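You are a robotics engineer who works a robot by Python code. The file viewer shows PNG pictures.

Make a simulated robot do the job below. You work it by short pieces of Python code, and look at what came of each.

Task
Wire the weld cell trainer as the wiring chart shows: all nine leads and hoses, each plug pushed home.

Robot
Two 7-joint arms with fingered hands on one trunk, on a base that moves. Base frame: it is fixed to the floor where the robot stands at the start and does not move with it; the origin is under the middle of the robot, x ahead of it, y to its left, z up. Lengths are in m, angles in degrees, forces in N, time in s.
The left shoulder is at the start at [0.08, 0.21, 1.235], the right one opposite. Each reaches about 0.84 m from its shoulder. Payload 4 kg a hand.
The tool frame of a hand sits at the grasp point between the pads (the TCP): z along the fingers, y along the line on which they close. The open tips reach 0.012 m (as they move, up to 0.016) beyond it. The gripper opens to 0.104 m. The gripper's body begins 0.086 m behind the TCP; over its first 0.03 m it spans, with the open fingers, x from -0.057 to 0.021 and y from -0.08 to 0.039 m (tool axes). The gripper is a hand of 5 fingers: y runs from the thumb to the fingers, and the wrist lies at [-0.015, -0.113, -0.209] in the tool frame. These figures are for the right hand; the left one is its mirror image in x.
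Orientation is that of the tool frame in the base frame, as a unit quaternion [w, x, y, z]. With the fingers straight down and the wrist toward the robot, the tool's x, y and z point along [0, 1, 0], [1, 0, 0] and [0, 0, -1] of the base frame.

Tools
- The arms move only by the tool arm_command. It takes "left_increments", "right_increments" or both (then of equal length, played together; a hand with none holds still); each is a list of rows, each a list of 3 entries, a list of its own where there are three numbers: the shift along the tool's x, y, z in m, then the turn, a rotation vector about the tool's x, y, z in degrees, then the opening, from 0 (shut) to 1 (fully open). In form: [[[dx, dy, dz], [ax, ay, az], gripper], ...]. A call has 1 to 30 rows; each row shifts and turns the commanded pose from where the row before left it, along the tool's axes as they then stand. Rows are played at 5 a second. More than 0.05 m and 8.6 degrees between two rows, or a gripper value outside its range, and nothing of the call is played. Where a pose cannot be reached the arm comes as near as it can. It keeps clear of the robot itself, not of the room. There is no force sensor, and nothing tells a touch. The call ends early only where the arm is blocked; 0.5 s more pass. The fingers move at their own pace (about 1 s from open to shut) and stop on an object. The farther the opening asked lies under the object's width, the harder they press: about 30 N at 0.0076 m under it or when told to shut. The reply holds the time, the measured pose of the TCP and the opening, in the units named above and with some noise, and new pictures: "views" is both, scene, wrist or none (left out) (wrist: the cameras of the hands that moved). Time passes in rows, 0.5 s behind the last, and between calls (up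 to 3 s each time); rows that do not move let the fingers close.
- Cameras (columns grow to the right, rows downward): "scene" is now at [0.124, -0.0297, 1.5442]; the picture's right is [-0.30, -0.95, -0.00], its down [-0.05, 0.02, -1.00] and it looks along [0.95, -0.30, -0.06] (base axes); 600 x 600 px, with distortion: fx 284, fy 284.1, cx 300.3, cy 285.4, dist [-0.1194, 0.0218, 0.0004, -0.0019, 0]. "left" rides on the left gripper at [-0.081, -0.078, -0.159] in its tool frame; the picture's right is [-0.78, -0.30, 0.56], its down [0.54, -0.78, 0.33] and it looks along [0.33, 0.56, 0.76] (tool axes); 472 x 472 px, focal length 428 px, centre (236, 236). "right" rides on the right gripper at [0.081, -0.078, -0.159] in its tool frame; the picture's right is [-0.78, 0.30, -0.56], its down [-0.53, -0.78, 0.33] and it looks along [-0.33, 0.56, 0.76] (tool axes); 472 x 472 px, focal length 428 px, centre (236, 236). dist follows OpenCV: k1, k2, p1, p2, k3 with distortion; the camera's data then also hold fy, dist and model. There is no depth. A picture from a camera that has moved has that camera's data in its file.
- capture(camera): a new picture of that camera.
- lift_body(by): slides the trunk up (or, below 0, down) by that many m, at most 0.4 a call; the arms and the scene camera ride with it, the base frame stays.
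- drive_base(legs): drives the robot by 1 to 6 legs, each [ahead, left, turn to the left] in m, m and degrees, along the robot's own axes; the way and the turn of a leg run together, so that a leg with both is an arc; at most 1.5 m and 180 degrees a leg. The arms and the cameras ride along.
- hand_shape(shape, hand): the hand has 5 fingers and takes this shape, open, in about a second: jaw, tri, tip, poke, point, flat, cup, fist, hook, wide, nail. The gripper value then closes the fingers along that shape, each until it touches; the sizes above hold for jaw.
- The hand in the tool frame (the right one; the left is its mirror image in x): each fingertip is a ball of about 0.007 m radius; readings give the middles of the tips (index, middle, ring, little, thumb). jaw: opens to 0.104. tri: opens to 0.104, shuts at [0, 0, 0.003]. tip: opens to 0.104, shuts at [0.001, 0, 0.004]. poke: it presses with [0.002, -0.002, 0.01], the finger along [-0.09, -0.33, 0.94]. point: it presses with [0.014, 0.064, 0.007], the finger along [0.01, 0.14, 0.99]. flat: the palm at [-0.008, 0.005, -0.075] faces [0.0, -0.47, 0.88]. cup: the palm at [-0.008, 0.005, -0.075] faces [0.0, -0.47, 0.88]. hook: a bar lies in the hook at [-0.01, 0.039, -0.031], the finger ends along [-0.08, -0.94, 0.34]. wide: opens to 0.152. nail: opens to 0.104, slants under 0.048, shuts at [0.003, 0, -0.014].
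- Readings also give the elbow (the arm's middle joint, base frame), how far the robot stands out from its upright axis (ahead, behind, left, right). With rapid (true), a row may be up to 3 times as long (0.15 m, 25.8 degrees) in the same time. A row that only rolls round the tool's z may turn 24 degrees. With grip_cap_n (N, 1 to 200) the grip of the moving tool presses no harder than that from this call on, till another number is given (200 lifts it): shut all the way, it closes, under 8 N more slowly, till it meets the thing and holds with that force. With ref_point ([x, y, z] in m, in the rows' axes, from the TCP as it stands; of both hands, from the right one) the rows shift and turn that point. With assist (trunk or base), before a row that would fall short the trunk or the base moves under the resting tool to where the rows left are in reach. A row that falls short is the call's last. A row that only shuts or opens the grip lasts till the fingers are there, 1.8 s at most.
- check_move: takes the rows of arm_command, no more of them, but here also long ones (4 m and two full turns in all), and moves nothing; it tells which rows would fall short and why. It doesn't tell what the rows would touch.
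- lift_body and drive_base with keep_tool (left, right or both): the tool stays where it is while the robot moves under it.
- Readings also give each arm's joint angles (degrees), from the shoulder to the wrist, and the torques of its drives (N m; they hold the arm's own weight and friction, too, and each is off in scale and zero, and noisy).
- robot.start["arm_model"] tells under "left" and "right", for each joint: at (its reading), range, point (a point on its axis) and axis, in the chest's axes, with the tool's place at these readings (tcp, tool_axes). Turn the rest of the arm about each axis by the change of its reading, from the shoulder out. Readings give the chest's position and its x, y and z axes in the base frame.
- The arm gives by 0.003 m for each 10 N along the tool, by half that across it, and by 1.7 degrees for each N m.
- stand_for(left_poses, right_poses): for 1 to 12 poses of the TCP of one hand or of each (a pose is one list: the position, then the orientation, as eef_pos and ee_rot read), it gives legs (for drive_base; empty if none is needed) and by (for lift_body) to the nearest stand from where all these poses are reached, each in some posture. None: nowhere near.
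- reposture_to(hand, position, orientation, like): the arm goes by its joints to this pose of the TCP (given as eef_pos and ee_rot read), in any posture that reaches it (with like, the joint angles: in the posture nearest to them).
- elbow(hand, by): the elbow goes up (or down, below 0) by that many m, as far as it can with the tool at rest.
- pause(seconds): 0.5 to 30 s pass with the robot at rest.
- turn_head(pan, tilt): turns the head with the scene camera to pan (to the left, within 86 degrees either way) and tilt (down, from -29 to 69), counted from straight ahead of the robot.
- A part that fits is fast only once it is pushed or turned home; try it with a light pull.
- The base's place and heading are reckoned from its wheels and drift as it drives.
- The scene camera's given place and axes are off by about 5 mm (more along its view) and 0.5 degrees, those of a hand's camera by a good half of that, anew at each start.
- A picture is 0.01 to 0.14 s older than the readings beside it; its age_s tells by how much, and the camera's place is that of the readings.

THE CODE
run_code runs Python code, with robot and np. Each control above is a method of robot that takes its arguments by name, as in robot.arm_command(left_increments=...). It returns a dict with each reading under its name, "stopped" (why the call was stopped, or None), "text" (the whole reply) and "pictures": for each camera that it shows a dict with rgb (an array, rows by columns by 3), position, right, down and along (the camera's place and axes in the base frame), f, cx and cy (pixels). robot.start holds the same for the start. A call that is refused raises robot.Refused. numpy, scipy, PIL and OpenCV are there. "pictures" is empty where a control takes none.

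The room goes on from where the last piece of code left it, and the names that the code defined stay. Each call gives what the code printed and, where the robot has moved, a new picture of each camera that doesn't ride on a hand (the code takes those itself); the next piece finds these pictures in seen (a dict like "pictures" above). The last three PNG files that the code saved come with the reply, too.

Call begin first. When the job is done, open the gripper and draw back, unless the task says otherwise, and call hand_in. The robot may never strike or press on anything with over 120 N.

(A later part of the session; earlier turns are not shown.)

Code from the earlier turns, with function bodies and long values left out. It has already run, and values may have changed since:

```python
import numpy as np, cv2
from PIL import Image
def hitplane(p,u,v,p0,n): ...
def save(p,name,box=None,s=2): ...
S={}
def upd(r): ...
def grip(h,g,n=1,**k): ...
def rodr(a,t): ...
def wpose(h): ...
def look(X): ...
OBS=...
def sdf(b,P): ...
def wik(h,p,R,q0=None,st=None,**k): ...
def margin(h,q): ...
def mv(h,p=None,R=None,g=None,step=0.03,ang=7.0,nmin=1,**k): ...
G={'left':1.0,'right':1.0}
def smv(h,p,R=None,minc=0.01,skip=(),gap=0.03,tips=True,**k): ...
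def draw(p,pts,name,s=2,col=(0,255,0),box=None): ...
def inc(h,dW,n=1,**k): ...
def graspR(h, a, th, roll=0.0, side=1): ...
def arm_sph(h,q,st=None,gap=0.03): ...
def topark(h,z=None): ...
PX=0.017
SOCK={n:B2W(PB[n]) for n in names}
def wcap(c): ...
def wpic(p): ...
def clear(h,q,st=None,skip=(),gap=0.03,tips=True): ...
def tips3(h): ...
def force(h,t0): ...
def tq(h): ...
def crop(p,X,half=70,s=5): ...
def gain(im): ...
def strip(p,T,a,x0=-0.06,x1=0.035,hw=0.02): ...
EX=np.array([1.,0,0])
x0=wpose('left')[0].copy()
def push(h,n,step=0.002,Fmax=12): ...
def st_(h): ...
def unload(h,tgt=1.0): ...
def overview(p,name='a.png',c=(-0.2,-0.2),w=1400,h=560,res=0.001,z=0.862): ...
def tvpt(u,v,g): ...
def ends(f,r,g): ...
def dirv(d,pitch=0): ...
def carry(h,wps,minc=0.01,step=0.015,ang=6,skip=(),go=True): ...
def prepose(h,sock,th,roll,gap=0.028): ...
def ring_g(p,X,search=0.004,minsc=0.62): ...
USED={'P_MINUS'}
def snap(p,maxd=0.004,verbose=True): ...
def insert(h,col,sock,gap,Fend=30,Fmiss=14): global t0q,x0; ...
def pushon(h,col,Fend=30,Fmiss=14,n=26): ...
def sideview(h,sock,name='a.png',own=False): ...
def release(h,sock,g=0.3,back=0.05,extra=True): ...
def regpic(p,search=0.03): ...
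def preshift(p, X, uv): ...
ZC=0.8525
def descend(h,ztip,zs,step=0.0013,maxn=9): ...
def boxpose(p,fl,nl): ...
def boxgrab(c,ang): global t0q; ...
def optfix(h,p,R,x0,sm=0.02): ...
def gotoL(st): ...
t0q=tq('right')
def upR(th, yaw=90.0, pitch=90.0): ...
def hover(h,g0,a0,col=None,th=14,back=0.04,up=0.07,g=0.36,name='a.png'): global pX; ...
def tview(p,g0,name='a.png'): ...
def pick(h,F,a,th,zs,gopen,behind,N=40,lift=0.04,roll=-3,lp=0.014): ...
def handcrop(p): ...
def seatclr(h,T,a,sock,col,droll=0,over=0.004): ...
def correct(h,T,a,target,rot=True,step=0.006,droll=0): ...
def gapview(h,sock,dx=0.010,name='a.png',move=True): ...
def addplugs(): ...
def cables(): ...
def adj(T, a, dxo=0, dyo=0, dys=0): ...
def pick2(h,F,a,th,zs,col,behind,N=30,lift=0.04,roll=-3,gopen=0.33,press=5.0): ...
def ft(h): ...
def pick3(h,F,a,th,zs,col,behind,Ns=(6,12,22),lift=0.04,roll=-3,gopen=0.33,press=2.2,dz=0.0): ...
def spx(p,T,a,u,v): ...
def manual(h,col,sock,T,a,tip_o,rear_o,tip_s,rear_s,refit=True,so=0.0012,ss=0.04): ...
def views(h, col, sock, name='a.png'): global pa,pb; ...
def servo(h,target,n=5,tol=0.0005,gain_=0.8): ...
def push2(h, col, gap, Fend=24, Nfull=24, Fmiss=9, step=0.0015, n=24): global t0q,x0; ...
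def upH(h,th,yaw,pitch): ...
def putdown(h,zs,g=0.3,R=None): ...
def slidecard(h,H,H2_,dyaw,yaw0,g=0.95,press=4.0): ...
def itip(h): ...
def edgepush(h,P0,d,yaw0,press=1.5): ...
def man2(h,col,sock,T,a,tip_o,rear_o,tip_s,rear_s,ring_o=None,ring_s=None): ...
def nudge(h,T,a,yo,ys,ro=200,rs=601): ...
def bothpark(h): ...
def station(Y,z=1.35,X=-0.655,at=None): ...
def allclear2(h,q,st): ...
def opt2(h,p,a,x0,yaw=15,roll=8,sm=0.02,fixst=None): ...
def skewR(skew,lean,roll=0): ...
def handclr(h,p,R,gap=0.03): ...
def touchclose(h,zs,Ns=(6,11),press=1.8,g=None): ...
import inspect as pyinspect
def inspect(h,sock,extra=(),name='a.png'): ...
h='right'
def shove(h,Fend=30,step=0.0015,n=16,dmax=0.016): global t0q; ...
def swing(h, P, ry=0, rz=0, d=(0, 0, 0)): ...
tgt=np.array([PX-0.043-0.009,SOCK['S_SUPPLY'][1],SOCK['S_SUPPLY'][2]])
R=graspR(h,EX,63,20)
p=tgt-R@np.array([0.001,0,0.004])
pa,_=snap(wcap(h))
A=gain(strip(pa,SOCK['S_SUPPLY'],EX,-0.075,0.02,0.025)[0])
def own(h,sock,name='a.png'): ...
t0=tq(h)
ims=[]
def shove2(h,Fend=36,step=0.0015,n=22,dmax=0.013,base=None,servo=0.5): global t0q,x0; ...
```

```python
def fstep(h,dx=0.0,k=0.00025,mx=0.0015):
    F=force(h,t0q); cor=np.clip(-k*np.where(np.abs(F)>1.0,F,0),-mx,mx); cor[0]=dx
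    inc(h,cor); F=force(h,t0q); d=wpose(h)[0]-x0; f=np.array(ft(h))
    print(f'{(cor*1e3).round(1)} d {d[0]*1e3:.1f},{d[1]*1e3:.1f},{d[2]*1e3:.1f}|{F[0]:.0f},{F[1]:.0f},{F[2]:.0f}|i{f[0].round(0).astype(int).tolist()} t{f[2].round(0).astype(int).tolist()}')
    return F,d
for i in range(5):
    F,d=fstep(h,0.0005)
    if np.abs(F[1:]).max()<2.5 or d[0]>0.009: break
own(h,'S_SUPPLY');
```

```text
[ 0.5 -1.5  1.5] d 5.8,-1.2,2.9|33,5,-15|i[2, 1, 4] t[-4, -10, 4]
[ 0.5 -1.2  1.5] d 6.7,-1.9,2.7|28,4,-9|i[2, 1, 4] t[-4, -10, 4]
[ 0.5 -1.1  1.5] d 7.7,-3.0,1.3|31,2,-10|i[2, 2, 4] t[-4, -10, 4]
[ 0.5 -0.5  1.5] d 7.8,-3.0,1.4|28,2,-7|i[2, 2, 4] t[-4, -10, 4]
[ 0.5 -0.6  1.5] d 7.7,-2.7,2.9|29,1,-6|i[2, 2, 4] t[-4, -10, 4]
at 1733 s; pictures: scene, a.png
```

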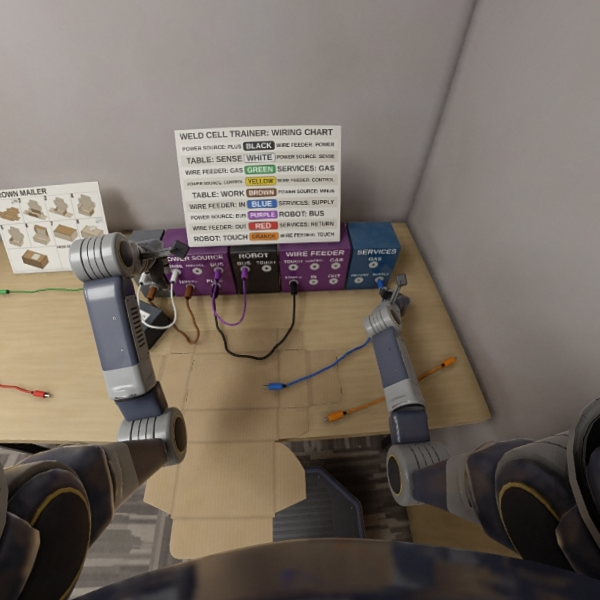

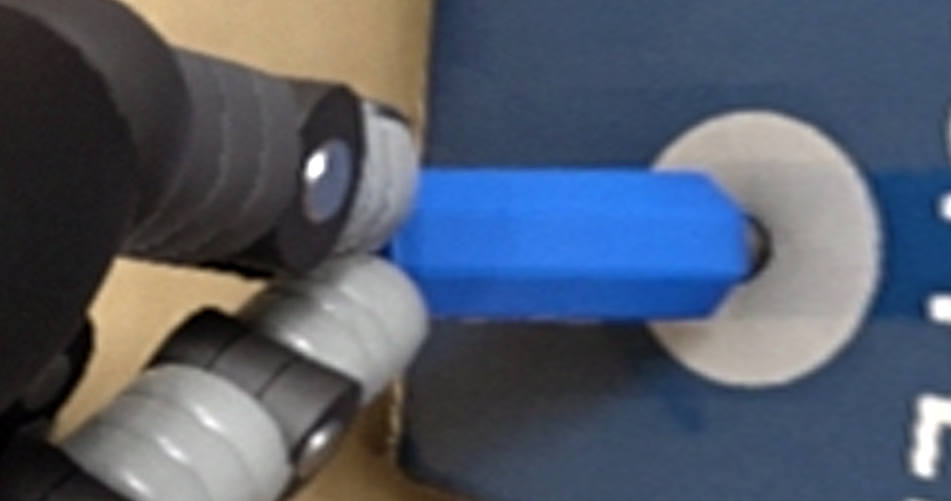

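```python
for i in range(12):
    F0=force(h,t0q); cor=np.clip(-0.0002*(F0-np.array([0,0,-4.5])),-0.001,0.001); cor[0]=0.0015
    inc(h,cor); F=force(h,t0q); d=wpose(h)[0]-x0; f=np.array(ft(h))
    print(f'{(cor*1e3).round(1)} d {d[0]*1e3:.1f},{d[1]*1e3:.1f},{d[2]*1e3:.1f}|{F[0]:.0f},{F[1]:.0f},{F[2]:.0f}|i{f[0].round(0).astype(int).tolist()} t{f[2].round(0).astype(int).tolist()}')
    if F[0]>42 or d[0]>0.0125 or abs(d[2])>0.006: break
own(h,'S_SUPPLY');
```

```text
[ 1.5 -0.2  0.3] d 9.2,-4.4,2.1|32,1,-8|i[2, 2, 4] t[-4, -10, 4]
[ 1.5 -0.3  0.6] d 15.2,-0.5,6.8|27,-0,-11|i[2, 5, 4] t[-9, -8, 1]
at 1734 s; pictures: scene, a.png
```

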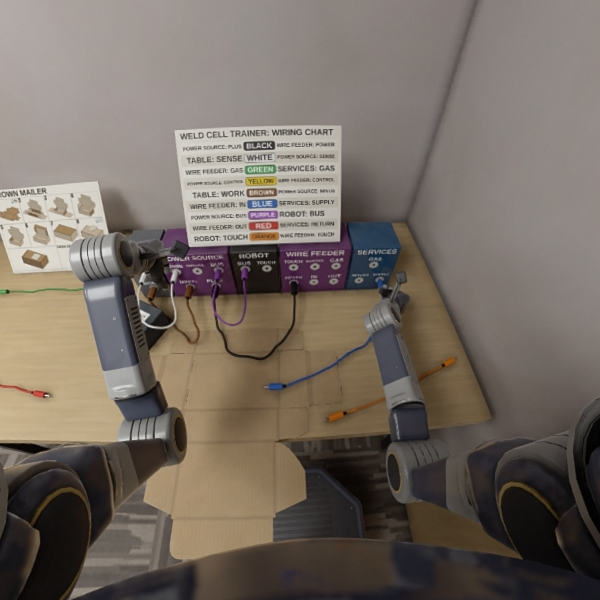

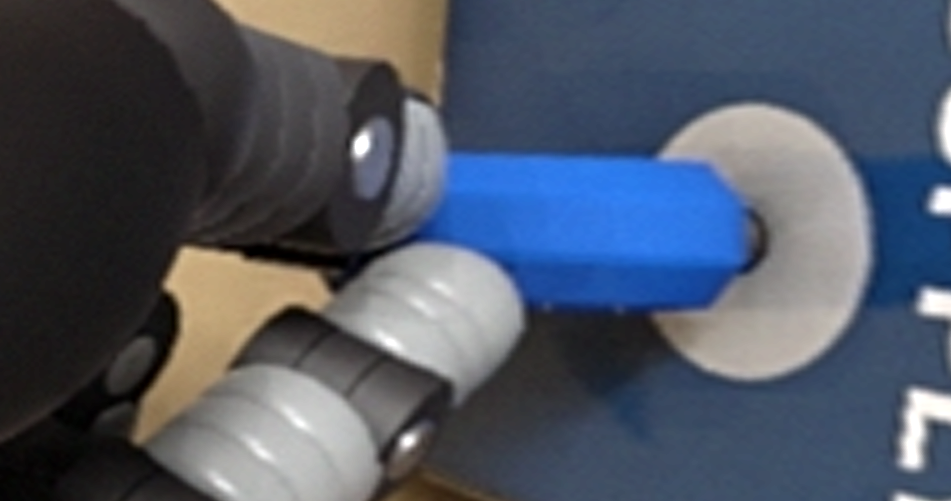

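```python
inc(h,[-0.012,0,0.004],3); print(force(h,t0q).round(1)); G[h]=0.22; grip(h,0.22,grip_cap_n=8)
inc(h,[-0.016,0,0.004],3); inc(h,[-0.02,0,0.04],3)
R=graspR(h,EX,9,15)
smv(h,[-0.040,SOCK['S_SUPPLY'][1]-0.02,0.95],R)
p1=wcap(h); print(p1['position']); A=gain(strip(p1,SOCK['S_SUPPLY'],EX,-0.07,0.02,0.018)[0])
Image.fromarray(A).save('a.png')
for s in('F_POWER',):
    print(s, [ (k,v) for k,v in SOCK.items() if k==s])
print(USED)
```

```text
[ 3.1 -5.3 -2.4]
path right err 0.0001 clear (0.04, 'trainer', 0) margin 26 q [  2.  45.   6.  55. -25. -89.  85.]
[ 0.0115 -0.6527  1.1292]
F_POWER [('F_POWER', array([ 0.017 , -0.388 ,  0.8998]))]
{'T_WORK', 'R_BUS', 'F_POWER', 'P_SENSE', 'P_PLUS', 'P_BUS', 'T_SENSE', 'P_MINUS'}
at 1742 s; pictures: scene, a.png
```

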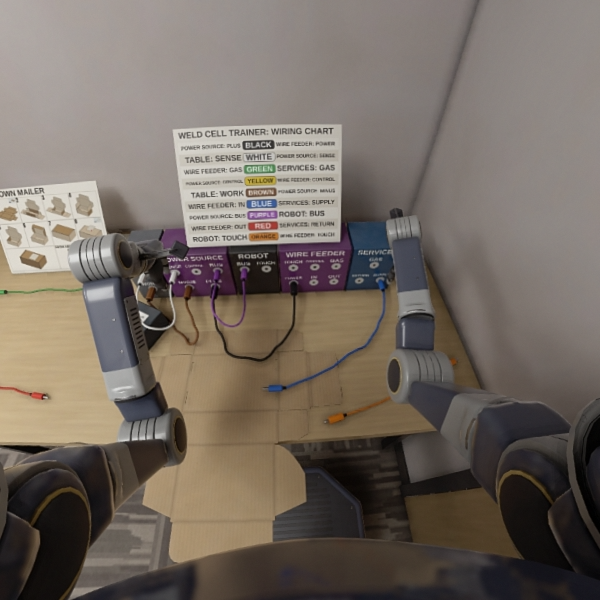

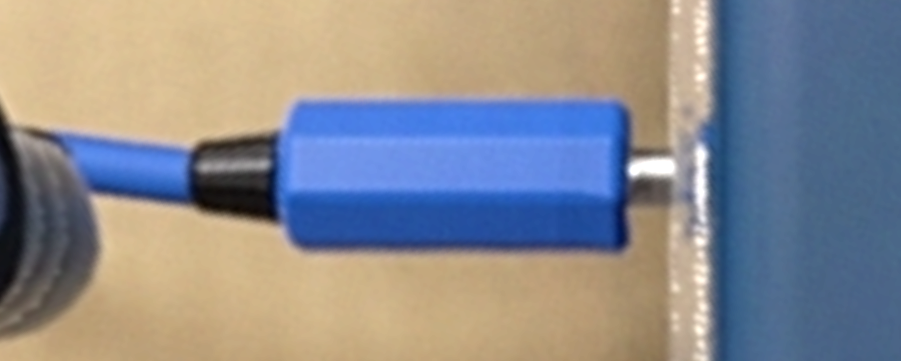

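```python
print(OBS['chart'])
smv(h,[-0.075,-0.66,0.965],R); smv(h,[-0.072,-0.41,0.965],R)
p2=wcap(h); print(p2['position']); B=gain(strip(p2,SOCK['F_POWER'],EX,-0.07,0.02,0.018)[0])
Image.fromarray(np.vstack([A,B])).save('a.png')
```

```text
(array([ 0.128, -0.311,  1.166]), array([0.003, 0.214, 0.153]), array([[ 0.8453,  0.    ,  0.5344],
       [ 0.    ,  1.    ,  0.    ],
       [-0.5344,  0.    ,  0.8453]]))
path right err 0.0002 clear (0.051, 'trainer', 0) margin 19 q [ -1.  39.   6.  67. -26. -96.  84.]
path right err 0.0 clear (0.053, 'pl_F_POWER', 0) margin 13 q [ -27.   50.    3.   49.  -26. -101.  115.]
[-0.0179 -0.386   1.1453]
at 1746 s; pictures: scene, a.png
```

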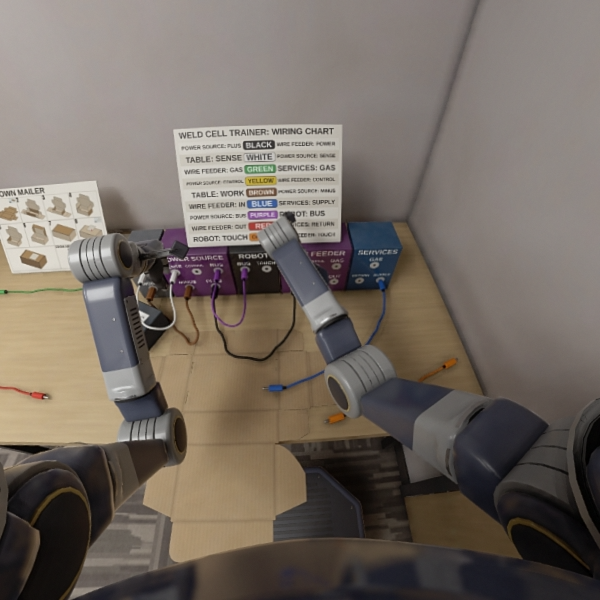

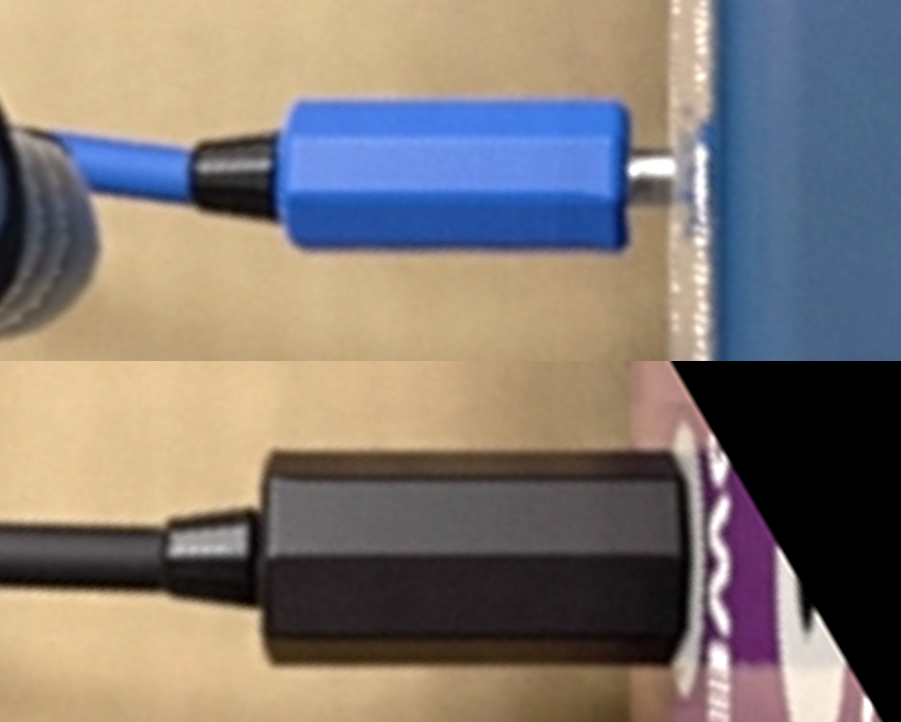

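```python
smv(h,[-0.17,-0.60,1.0],R)
for shp in ('flat','cup'):
    upd(robot.hand_shape(shape=shp,hand=h)); G[h]=1.0; print(shp,np.round(np.array(S[h+'_fingertips'])*1000,1).tolist())
upd(robot.hand_shape(shape='flat',hand=h))
for g in (0.9,0.8,0.6):
    G[h]=g; grip(h,g,grip_cap_n=60); upd(robot.pause(seconds=0.5)); print(g,np.round(np.array(S[h+'_fingertips'])*1000,1).tolist())
G[h]=1.0; grip(h,1.0); upd(robot.pause(seconds=0.5))
p=look(wpose(h)[0]); crop_=crop(p,wpose(h)[0],70,5); Image.fromarray(np.asarray(crop_)).save('a.png'); save(wcap(h),'b.png')
```

```text
path right err 0.0 clear (0.066, 'pl_F_POWER', 2) margin 2 q [ -10.   27.    6.   95.  -28. -113.   86.]
flat [[11.6, 93.9, -22.4], [-10.8, 99.0, -13.8], [-35.2, 91.0, -17.7], [-56.1, 68.1, -29.6], [45.8, 53.0, -44.9]]
cup [[19.3, 99.6, -27.7], [-9.9, 108.9, -24.4], [-38.4, 100.0, -27.1], [-64.2, 76.9, -40.3], [51.3, 42.8, -35.4]]
0.9 [[12.2, 96.4, -24.1], [-10.6, 106.0, -19.7], [-32.5, 97.3, -24.6], [-55.3, 77.1, -37.3], [39.9, 55.5, -46.3]]
0.8 [[12.2, 96.4, -24.1], [-10.6, 106.0, -19.7], [-32.5, 97.3, -24.6], [-55.3, 77.1, -37.3], [39.9, 55.5, -46.3]]
0.6 [[12.2, 96.4, -24.1], [-10.6, 106.0, -19.7], [-32.5, 97.3, -24.6], [-55.3, 77.1, -37.3], [39.9, 55.5, -46.3]]
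Traceback (most recent call last):
  File "code263", line 8, in <module>
    p=look(wpose(h)[0]); crop_=crop(p,wpose(h)[0],70,5); Image.fromarray(np.asarray(crop_)).save('a.png'); save(wcap(h),'b.png')
                                                                         ~~~~~~~~~~^^^^^^^
ValueError: setting an array element with a sequence. The requested array has an inhomogeneous shape after 1 dimensions. The detected shape was (2,) + inhomogeneous part.
at 1770 s; pictures: scene
```

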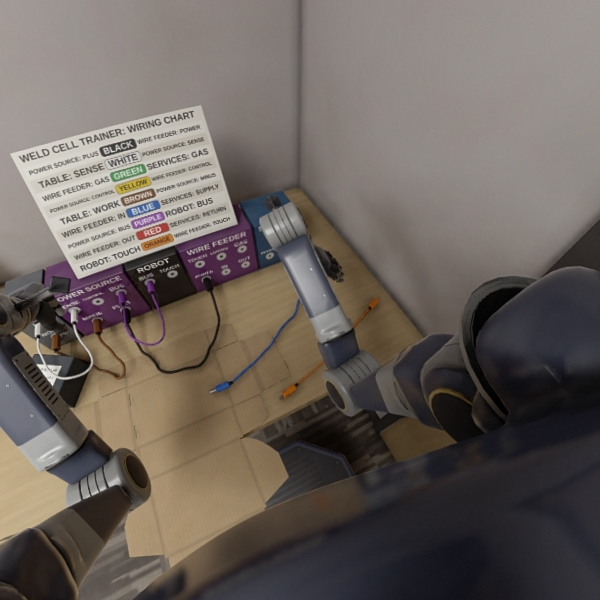

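```python
upd(robot.hand_shape(shape='tri',hand=h)); G[h]=0.0; grip(h,0.0,grip_cap_n=30); upd(robot.pause(seconds=0.5)); FT=np.array(S[h+'_fingertips']); print((FT*1000).round(1).tolist())
def natR(h,phi,roll=0,yaw=0):
    f=np.radians(phi); R=np.array([[0,1,0],[np.cos(f),0,np.sin(f)],[np.sin(f),0,-np.cos(f)]]).T
    return rodr(np.array([0,0,1.]),np.radians(yaw))@rodr(EX,np.radians(roll))@R
mid=FT[:2].mean(0); print(mid)
tgt=np.array([PX-0.0415-0.007,SOCK['S_SUPPLY'][1],SOCK['S_SUPPLY'][2]+0.002])
for phi in (20,30,40,50):
    R=natR(h,phi); p=tgt-R@mid
    q,e=wik(h,p,R,[0,30,0,90,0,-50,0]); P,r=arm_sph(h,q,None,0.0)
    print(phi,round(e,4),q.round(0),round(margin(h,q)),{k:(round(float((sdf(OBS[k],P)-r)[3:].min()),3),int((sdf(OBS[k],P)-r)[3:].argmin())+3) for k in('trainer','table')},clear(h,q,skip=('table','trainer')))
print(S[h+'_joint angles'])
```

```text
[[8.1, 2.1, 4.6], [-10.5, 0.4, 2.5], [-24.9, -7.2, -62.2], [-35.4, -6.9, -66.5], [-0.5, -0.2, 0.9]]
[-0.0012  0.0013  0.0036]
20 0.0001 [ 13.  19.   1.  72.  21. -36. -25.] 70 {'trainer': (0.028, 6), 'table': (0.059, 5)} (0.141, 'chart', 13)
30 0.0 [ 18.  14.  -3.  71.  38. -23. -41.] 69 {'trainer': (0.035, 3), 'table': (0.054, 5)} (0.148, 'rwall', 24)
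40 0.0001 [ 36.  12. -25.  67.  89. -12. -86.] 65 {'trainer': (0.04, 3), 'table': (0.049, 5)} (0.154, 'rwall', 18)
50 0.0 [ 67.  26. -86.  60.  42.  22. -12.] 40 {'trainer': (0.045, 4), 'table': (0.043, 8)} (0.107, 'rwall', 46)
[-9.0, 26.1, 4.1, 95.6, -26.8, -113.2, 86.7]
at 1776 s; pictures: scene
```

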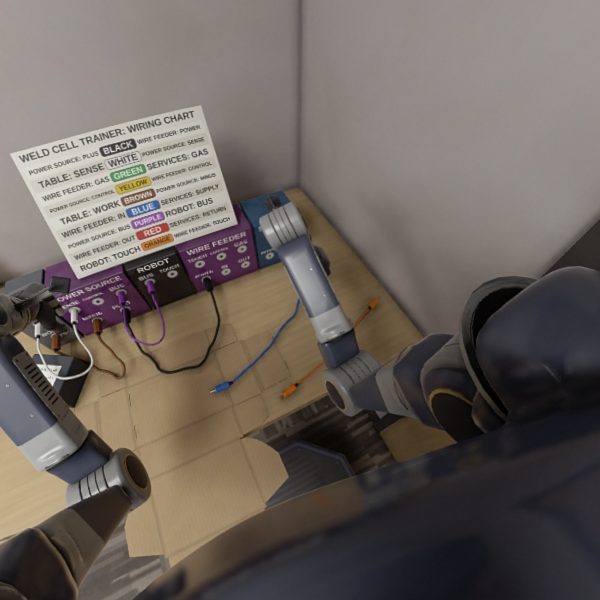

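```python
G[h]=0.3; grip(h,0.3,grip_cap_n=200); upd(robot.pause(seconds=0.5)); FT=np.array(S[h+'_fingertips']); print((FT*1000).round(1).tolist()); mid=FT[:2].mean(0)
R=natR(h,30); tgt=np.array([PX-0.0415-0.0095,SOCK['S_SUPPLY'][1],SOCK['S_SUPPLY'][2]+0.002]); p=tgt-R@mid
carry(h,[(np.array([-0.13,-0.63,1.02]),wpose(h)[1]),(p+[-0.02,0,0.08],R),(p+[0,0,0.02],R)],skip=('table',),step=0.02)
print(tips3(h)); pa,_=snap(wcap(h)); draw(pa,list(tips3(h))+[SOCK['S_SUPPLY']-[0.0415,0,0]],'a.png',s=2)
```

```text
[[7.6, 21.5, 4.3], [-7.9, 21.8, 2.9], [-24.6, -7.1, -55.0], [-36.3, -7.5, -62.3], [0.0, -22.8, 3.5]]
path right err 0.0002 clear (0.042, 'trainer', 3) margin 3 q [ 21.  10.  -6.  77.  36. -25. -38.]
end err [-0.2  0.1  0.5] 0.2 width 0.0325 [20.1, 9.6, -4.7, 78.1, 35.7, -25.6, -38.3]
[[-0.034  -0.6506  0.9216]
 [-0.0344 -0.6661  0.9229]
 [-0.0728 -0.6581  0.9002]]
snap right ['S_GAS', 'S_RETURN'] 0 [ 0.6  0.7 -0.6] [ 0.01 -0.01 -0.01] res px 0.07
at 1785 s; pictures: scene, a.png
```

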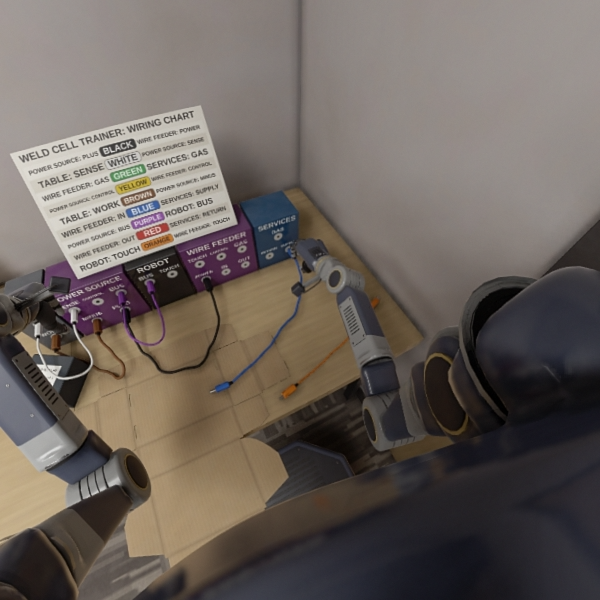

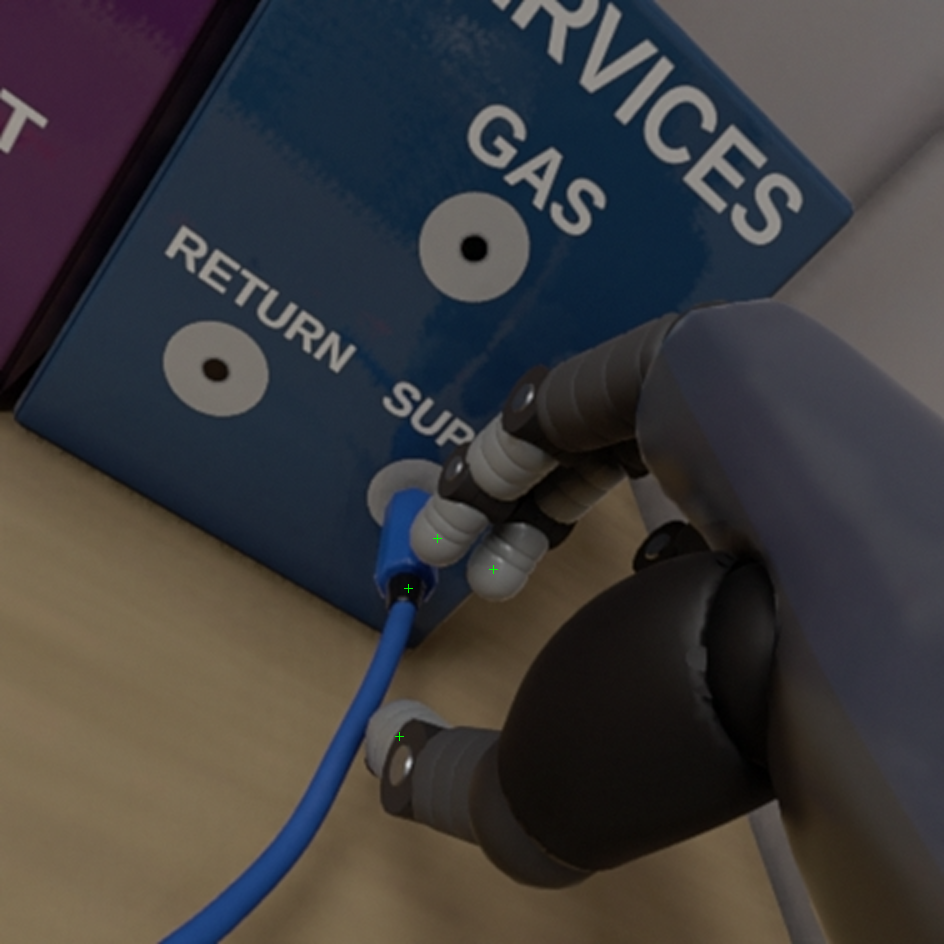

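```python
t0=tq(h); inc(h,[0,-0.0005,-0.012],3); print(force(h,t0).round(1),tips3(h)[:2].mean(0))
for i in range(5):
    inc(h,[0,0,-0.0012]); F=force(h,t0); m=tips3(h)[:2].mean(0); print(F.round(1),m,ft(h))
    if F[2]<-1.5 or m[2]<0.9042: break
pa,_=snap(wcap(h)); draw(pa,list(tips3(h))+[SOCK['S_SUPPLY']-[0.0415,0,0]],'a.png',s=5,box=(130,200,300,370))
```

```text
[ 4.5  0.2 -2.6] [-0.0347 -0.6595  0.909 ]
[ 4.3  0.1 -2.3] [-0.0343 -0.659   0.907 ] [[7.6, 21.5, 4.3], [-7.9, 21.8, 2.9], [0.6, -23.7, 2.8]]
snap right ['S_GAS', 'S_RETURN'] 0 [ 0.5 -0.3 -1.8] [-0.03 -0.01 -0.03] res px 0.1
at 1787 s; pictures: scene, a.png
```

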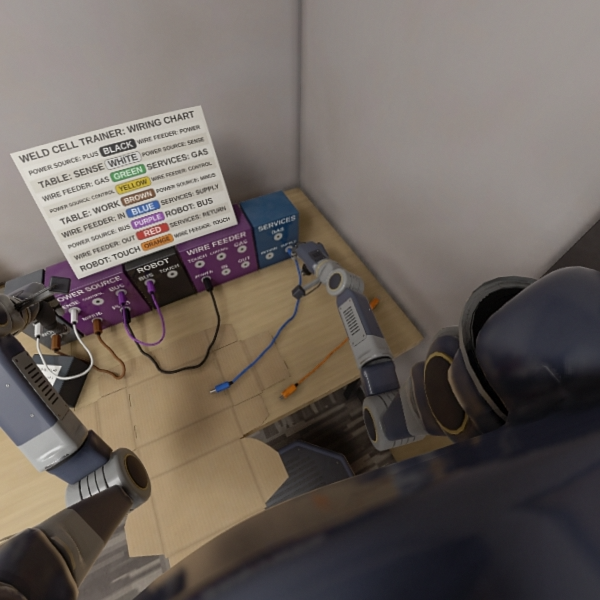

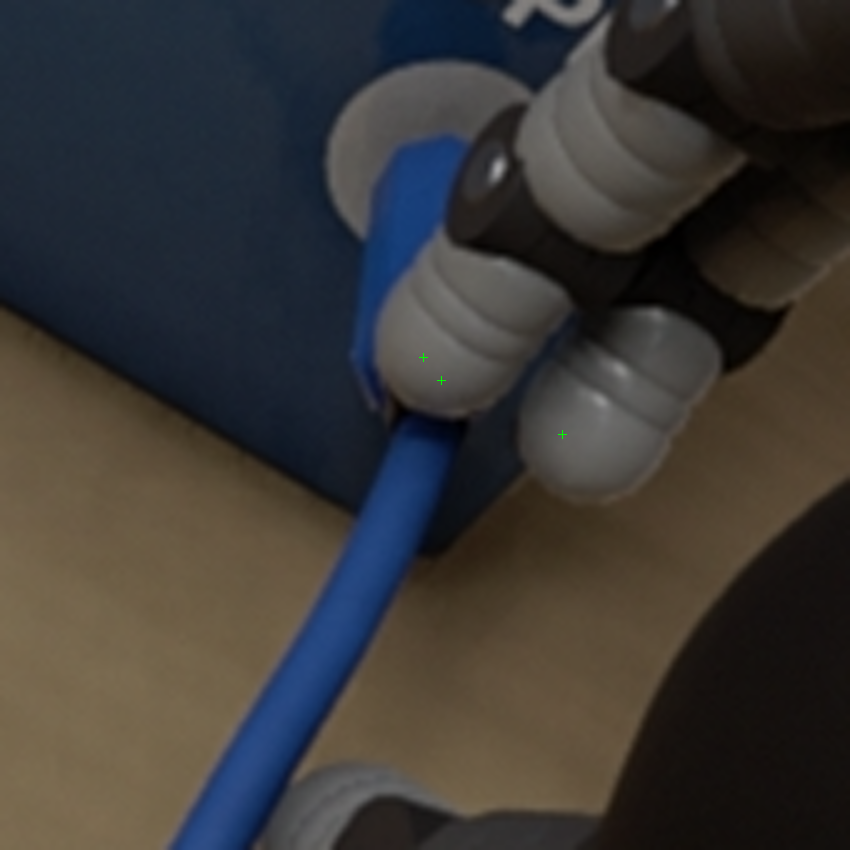

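```python
def px(u,v): return (130+(u+0.5)/5-0.5,200+(v+0.5)/5-0.5)
for nm,uv,X in (('index',(440,352),-0.0343),('middle',(585,438),-0.0343),('stub end',(428,425),-0.034),('ring',(437,172),PX)):
    print(nm,hitplane(pa,*px(*uv),np.array([X,0,0]),EX).round(4),hitplane(pa,*px(*uv),np.array([X+0.002,0,0]),EX).round(4))
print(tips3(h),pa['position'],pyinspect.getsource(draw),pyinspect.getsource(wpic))
```

```text
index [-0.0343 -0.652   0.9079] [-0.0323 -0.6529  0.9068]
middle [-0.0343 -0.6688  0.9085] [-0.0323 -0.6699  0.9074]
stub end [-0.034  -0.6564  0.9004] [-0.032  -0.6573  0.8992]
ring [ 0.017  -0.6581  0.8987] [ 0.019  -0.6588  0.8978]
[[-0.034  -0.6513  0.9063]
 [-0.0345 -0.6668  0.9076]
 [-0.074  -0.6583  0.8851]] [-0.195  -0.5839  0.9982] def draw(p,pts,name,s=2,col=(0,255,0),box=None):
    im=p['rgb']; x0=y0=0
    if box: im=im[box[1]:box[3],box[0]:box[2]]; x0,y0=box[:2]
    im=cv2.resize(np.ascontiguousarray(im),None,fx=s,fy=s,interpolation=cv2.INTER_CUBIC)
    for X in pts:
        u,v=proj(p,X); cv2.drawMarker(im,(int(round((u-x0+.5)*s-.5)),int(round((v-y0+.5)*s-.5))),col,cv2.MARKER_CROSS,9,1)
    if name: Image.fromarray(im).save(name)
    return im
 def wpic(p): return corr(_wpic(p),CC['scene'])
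at 1787 s; pictures: none, as the robot has not moved
```

```python
t0=tq(h); inc(h,[0,0.0022,0],1); print(force(h,t0).round(1)); inc(h,[0,0,-0.0015]); print(force(h,t0).round(1)); inc(h,[0,0,-0.0015]); print(force(h,t0).round(1),tips3(h)[:2].mean(0),ft(h))
pa,_=snap(wcap(h)); draw(pa,list(tips3(h))+[SOCK['S_SUPPLY']-[0.0415,0,0]],'a.png',s=5,box=(130,200,300,370))
```

```text
[ 1.4  0.4 -0.4]
[ 0.1  0.2 -0.3]
[ 0.5  0.1 -0.3] [-0.0343 -0.6569  0.9059] [[7.6, 21.5, 4.3], [-7.9, 21.8, 2.9], [-0.6, -23.0, 3.3]]
snap right ['S_GAS', 'S_RETURN'] 0 [ 0.7 -0.9 -0.3] [-0.01  0.03 -0.02] res px 0.09
at 1789 s; pictures: scene, a.png
```

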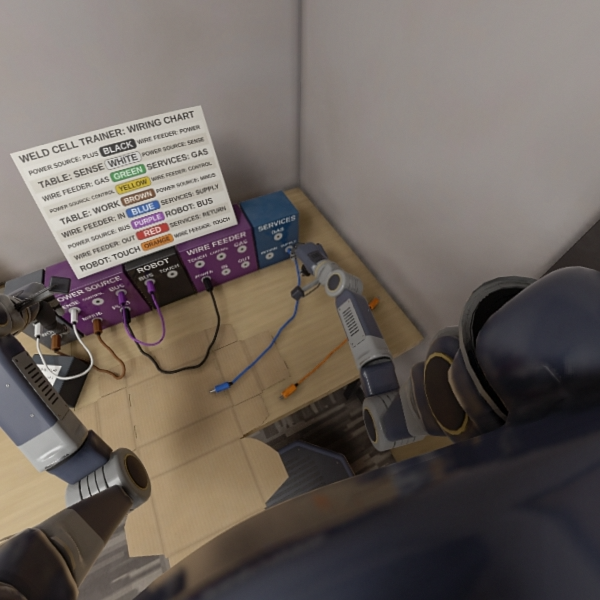

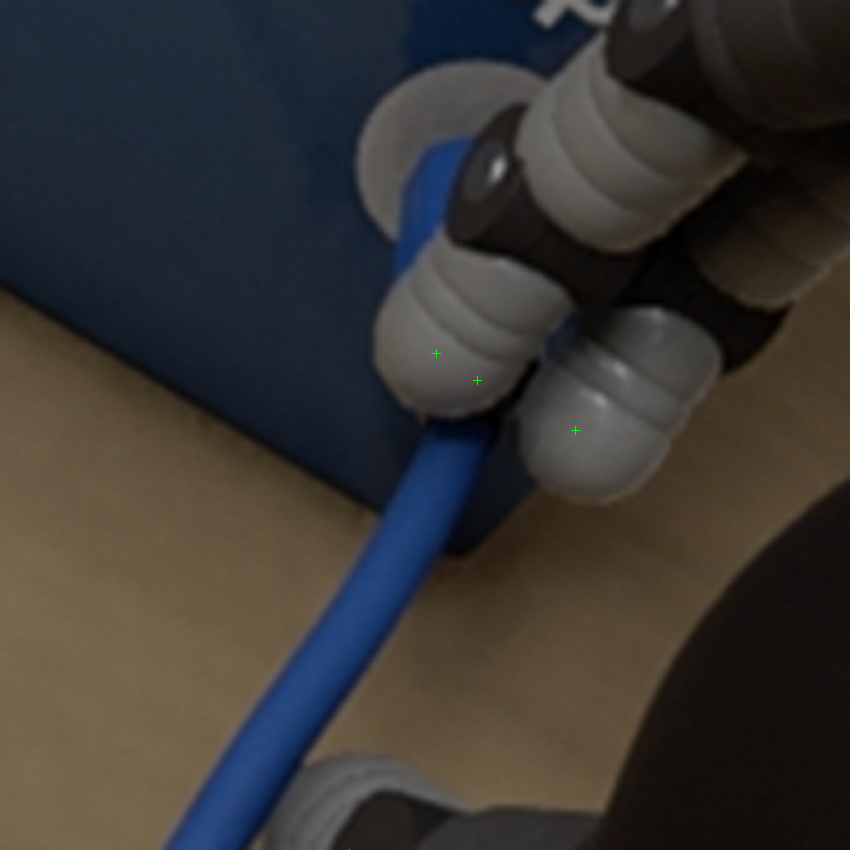

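```python
inc(h,[0,0.0007,-0.002]); print(force(h,t0).round(1),tips3(h)[:2].mean(0))
inc(h,[0.001,0,0]); t0q=tq(h); x0=wpose(h)[0]; m0=tips3(h)[:2].mean(0)
def ram(h,n,Fend,step=0.0015,k=0.0,Fz0=0.0,dmax=0.0125):
    for i in range(n):
        F0=force(h,t0q); cor=np.clip(-k*(F0-np.array([0,0,Fz0*max(F0[0],0)])),-0.001,0.001); cor[0]=step
        inc(h,cor); F=force(h,t0q); d=wpose(h)[0]-x0; m=tips3(h)[:2].mean(0)-m0; f=np.array(ft(h)).round(0).astype(int).tolist()
        print(f'{(cor*1e3).round(1)} d {(d*1e3).round(1)} tips {(m*1e3).round(1)} F {F.round(0)} {f[0]} {f[1]}')
        if F[0]>Fend or m[0]>dmax or abs(m[2])>0.005: break
ram(h,18,24)
pa,_=snap(wcap(h)); draw(pa,[SOCK['S_SUPPLY']-[0.0415,0,0]],'a.png',s=5,box=(130,200,300,370));
```

```text
[-0.9  0.5 -0.3] [-0.035  -0.6563  0.9045]
[ 1.5 -0.  -0. ] d [ 0.1 -0.3  0.2] tips [ 1.  -0.3  0.6] F [-1.  0.  1.] [9, 22, 5] [-10, 23, 4]
[ 1.5 -0.  -0. ] d [ 1.5 -0.1  0.4] tips [1.7 1.  0.3] F [-2. -0.  2.] [9, 21, 4] [-8, 22, 4]
[ 1.5  0.  -0. ] d [3.2 1.  0.5] tips [2.4 1.5 1.8] F [ 1. -0.  0.] [9, 22, 3] [-9, 22, 3]
[ 1.5  0.  -0. ] d [3.7 0.7 1.2] tips [2.5 1.2 1.9] F [ 4. -0.  0.] [8, 21, 4] [-8, 21, 2]
[ 1.5  0.  -0. ] d [3.9 0.5 1.5] tips [2.9 1.3 1.6] F [6. 0. 1.] [9, 21, 4] [-9, 21, 4]
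[ 1.5 -0.  -0. ] d [4.1 0.9 1.3] tips [2.8 1.7 1.4] F [12.  0. -1.] [9, 21, 4] [-9, 21, 3]
[ 1.5 -0.   0. ] d [ 6.7  0.1 -0.3] tips [7.1 0.6 0.9] F [10.  0.  0.] [9, 23, 4] [-9, 23, 3]
[ 1.5 -0.  -0. ] d [ 6.7 -0.  -0.1] tips [7.1 0.5 1.1] F [12.  0. -0.] [9, 23, 4] [-9, 23, 3]
[ 1.5 -0.   0. ] d [7.1 1.1 0.5] tips [7.5 1.4 1.5] F [13.  1.  0.] [8, 22, 4] [-9, 23, 3]
[ 1.5 -0.  -0. ] d [6.6 0.6 1.5] tips [5.8 0.8 1.1] F [17.  1. -2.] [8, 21, 4] [-9, 21, 4]
[ 1.5 -0.   0. ] d [6.8 0.4 1.5] tips [6.  0.6 1.1] F [18.  1. -1.] [8, 21, 4] [-9, 21, 4]
[ 1.5 -0.   0. ] d [ 6.9 -0.1  0.6] tips [6.1 0.1 0.2] F [24.  0. -3.] [8, 21, 4] [-9, 21, 4]
[ 1.5 -0.   0. ] d [ 7.4 -0.1  0.8] tips [ 6.2 -0.1  1.1] F [23.  1. -2.] [8, 21, 4] [-10, 21, 3]
[ 1.5 -0.   0. ] d [ 7.2 -0.1  1.1] tips [ 6.1 -0.   1.3] F [26.  1. -2.] [8, 21, 4] [-10, 21, 3]
snap right ['S_GAS', 'S_RETURN'] 0 [ 0.6 -0.4 -0.2] [-0.    0.01 -0.01] res px 0.06
at 1799 s; pictures: scene, a.png
```

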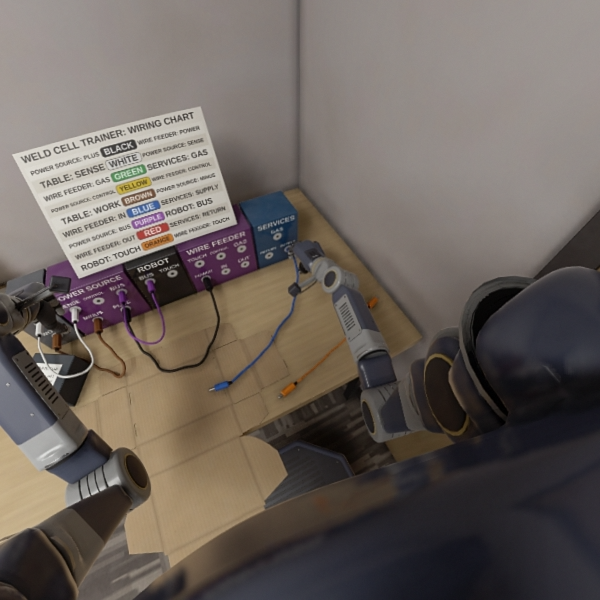

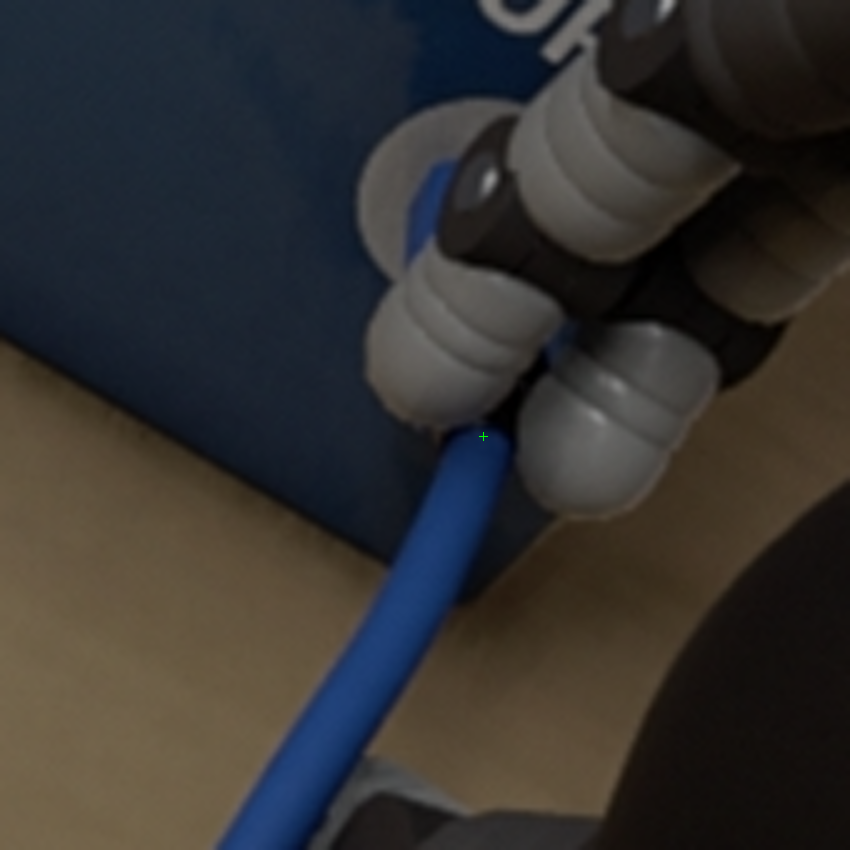

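```python
inc(h,[-0.016,0,0],4); inc(h,[-0.006,0,0.006],2); inc(h,[-0.01,0,0.045],3)
Rg=graspR(h,EX,9,15)
carry(h,[(np.array([-0.07,-0.66,0.98]),natR(h,15)),(np.array([-0.05,SOCK['S_SUPPLY'][1]-0.02,0.96]),Rg)],skip=('table',))
p1=wcap(h); print(p1['position']); A=gain(strip(p1,SOCK['S_SUPPLY'],EX,-0.07,0.02,0.018)[0])
Image.fromarray(A).save('a.png')
```

```text
path right err 0.0001 clear (0.04, 'trainer', 3) margin 23 q [ -0.  44.  10.  59. -28. -92.  83.]
end err [ 1.1 -0.4 -1.2] 0.4 width 0.0328 [-0.5, 43.9, 10.6, 59.7, -27.9, -91.5, 82.5]
[ 0.0027 -0.6521  1.1386]
at 1807 s; pictures: scene, a.png
```

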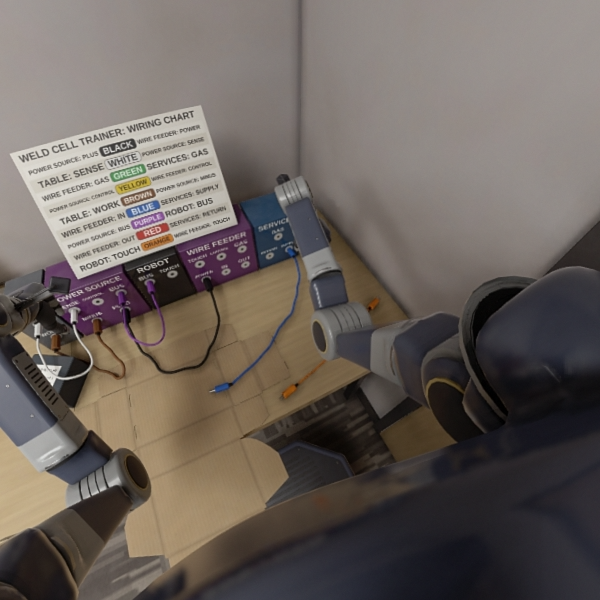

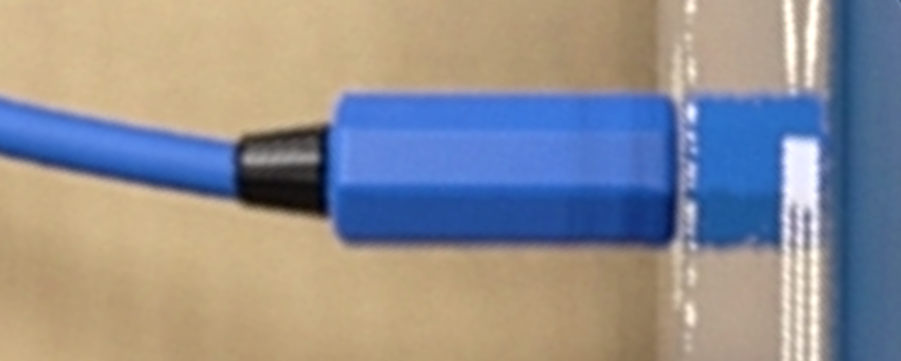

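```python
USED.add('S_SUPPLY'); addplugs()
inc(h,[-0.05,0.02,0.05],3); topark(h)
p=station(-0.15,1.35,-0.655,at=(-0.2,-0.42))
```

```text
path right err 0.0 clear (0.092, 'trainer', 3) margin 11 q [ 11.  30.  -2. 105.   1. -92.   1.]
base [-0.7062 -0.1471 -0.1321]
base [-0.6578 -0.1489  0.0679]
reloc n 9 d [ 1.1  1.7 -0.1] yaw 0.22 rms px 0.07
base [-0.6583 -0.148  -0.155 ] 0.058
at 1820 s; pictures: scene, a.png
```

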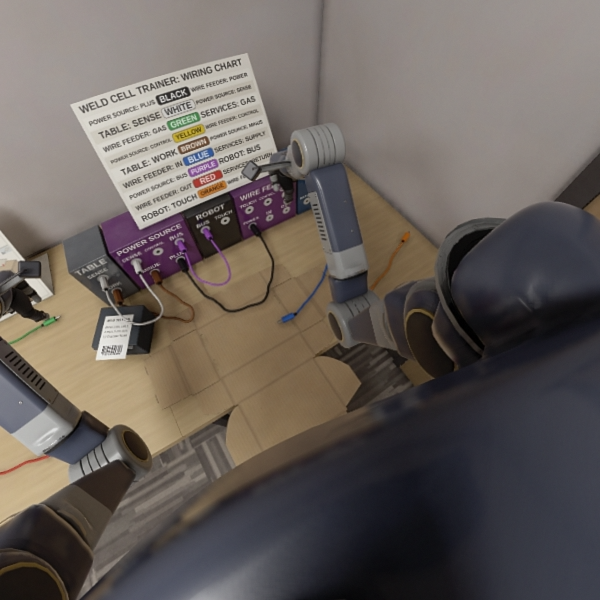

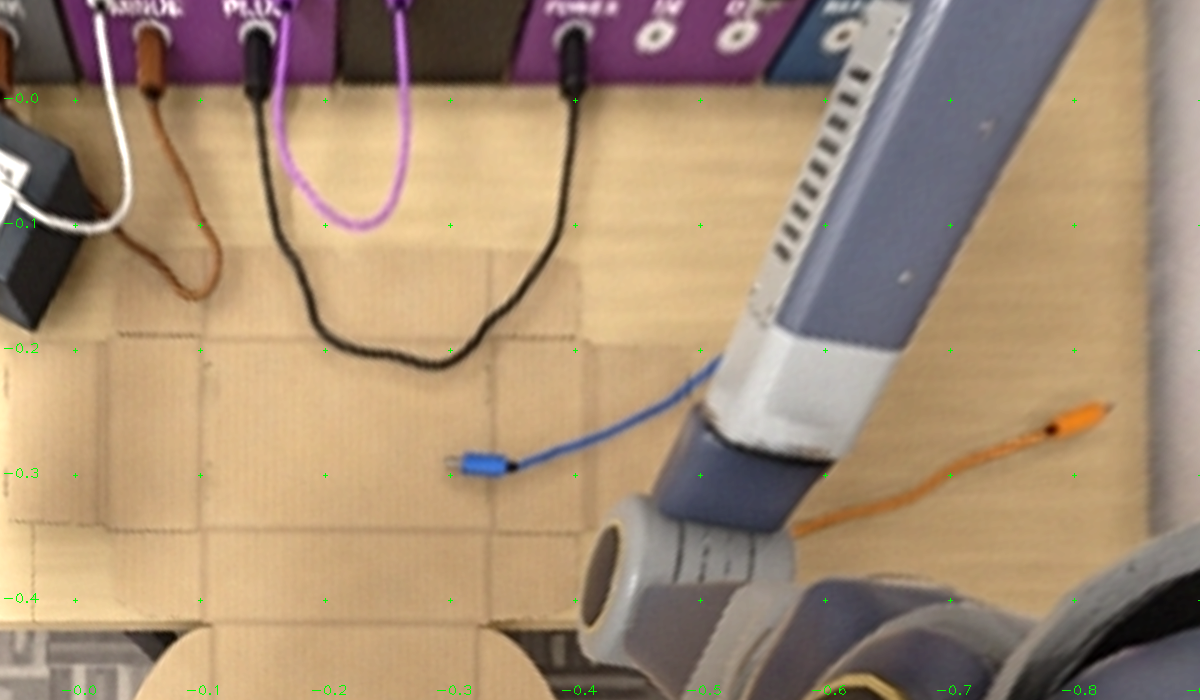

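```python
h='right'; g0=np.array([-0.291,-0.327,ZC+0.0072]); hover(h,g0,dirv(87),th=10,g=0.33)
```

```text
path right err 0.0 clear (0.067, 'table', 1) margin 24 q [ 15. -19.   2. 117.  19. -64. -13.]
at 1822 s; pictures: scene, a.png
```

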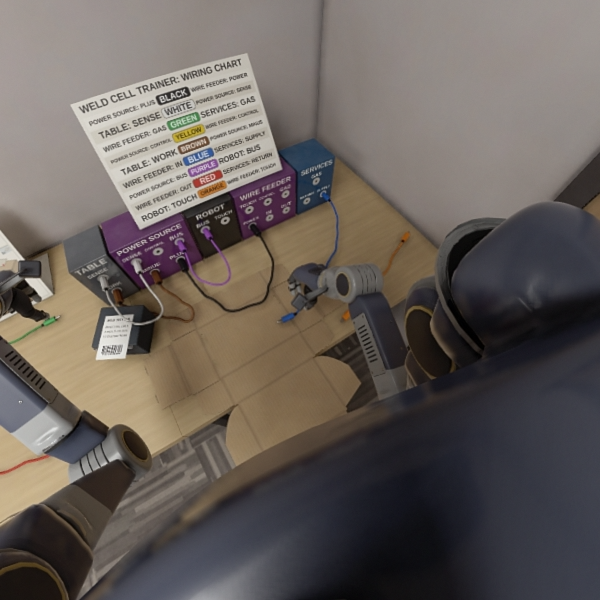

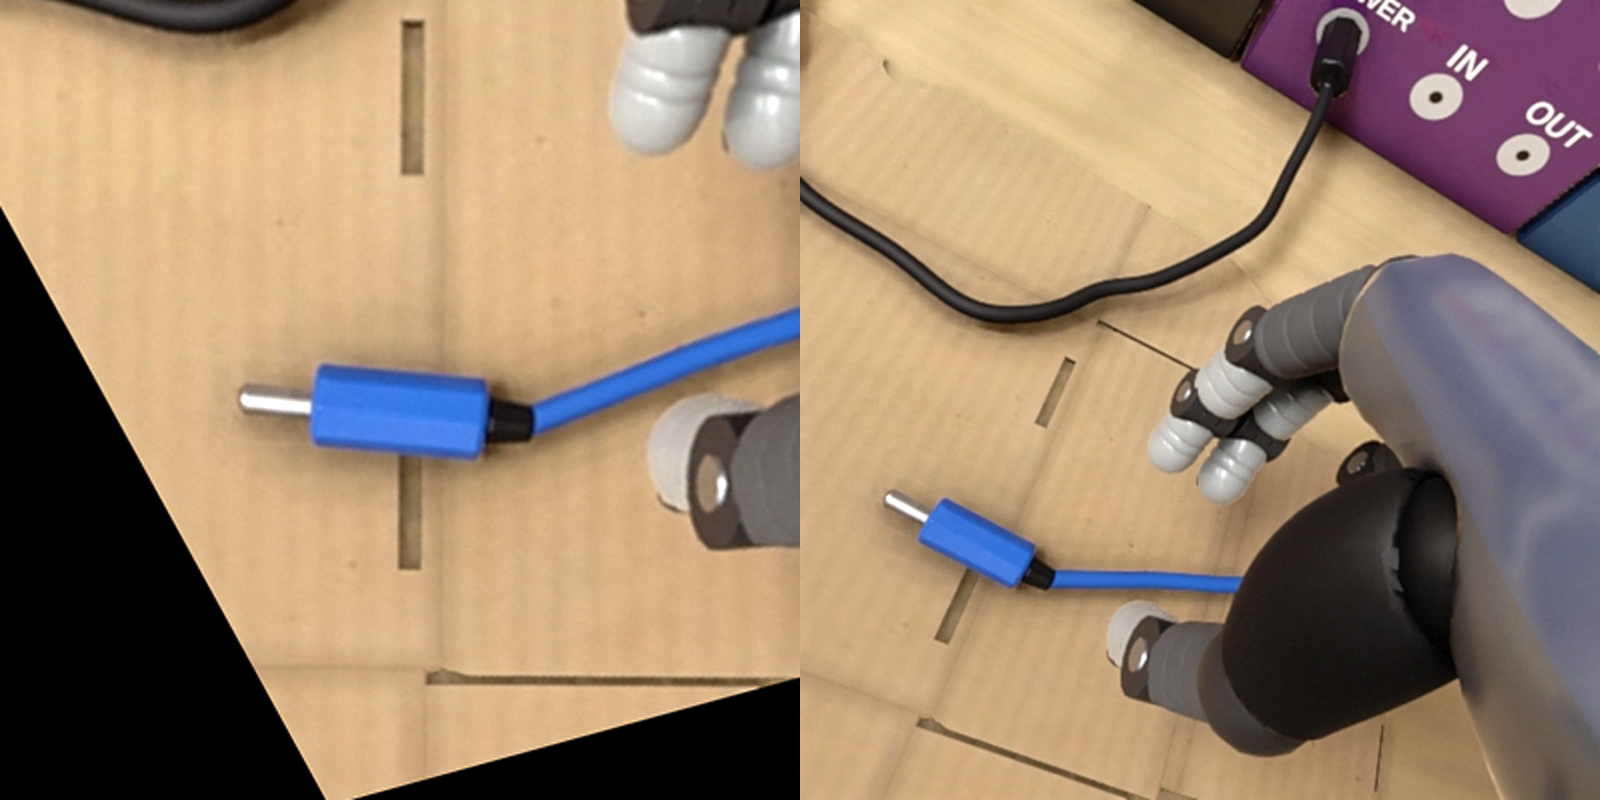

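```python
F_,a_=ends((315,405),(486,419),g0)
pick3(h,F_,a_,10,ZC,'blue',0.021,Ns=(6,10),press=1.8,roll=-3)
```

```text
front [-0.2921 -0.3101  0.8597] len 0.0343 dir 85.3
path right err 0.0 clear (0.21, 'pl_F_POWER', 4) margin 31 q [ 13. -25.  -5. 113.  12. -49.  -6.]
0.8617|-1.5 0.8617|-1.5 0.8621|-5.4 tips [0.865  0.8621 0.8626]
6 0.0095 [[8.8, 12.5, 3.3], [-9.0, 11.8, 4.0], [0.3, -12.5, 3.5]] [0.8646 0.8609 0.8616] [ 1.   0.  -3.7]
10 0.0082 [[8.8, 12.5, 3.3], [-9.0, 11.8, 4.0], [0.3, -12.5, 3.5]] [0.8646 0.8608 0.8615] [ 0.6 -0.2 -3.8]
lifted 0.0088 [[8.0, 11.4, 4.1], [-9.0, 11.8, 4.0], [0.3, -12.5, 3.5]]
at 1833 s; pictures: scene, a.png
```

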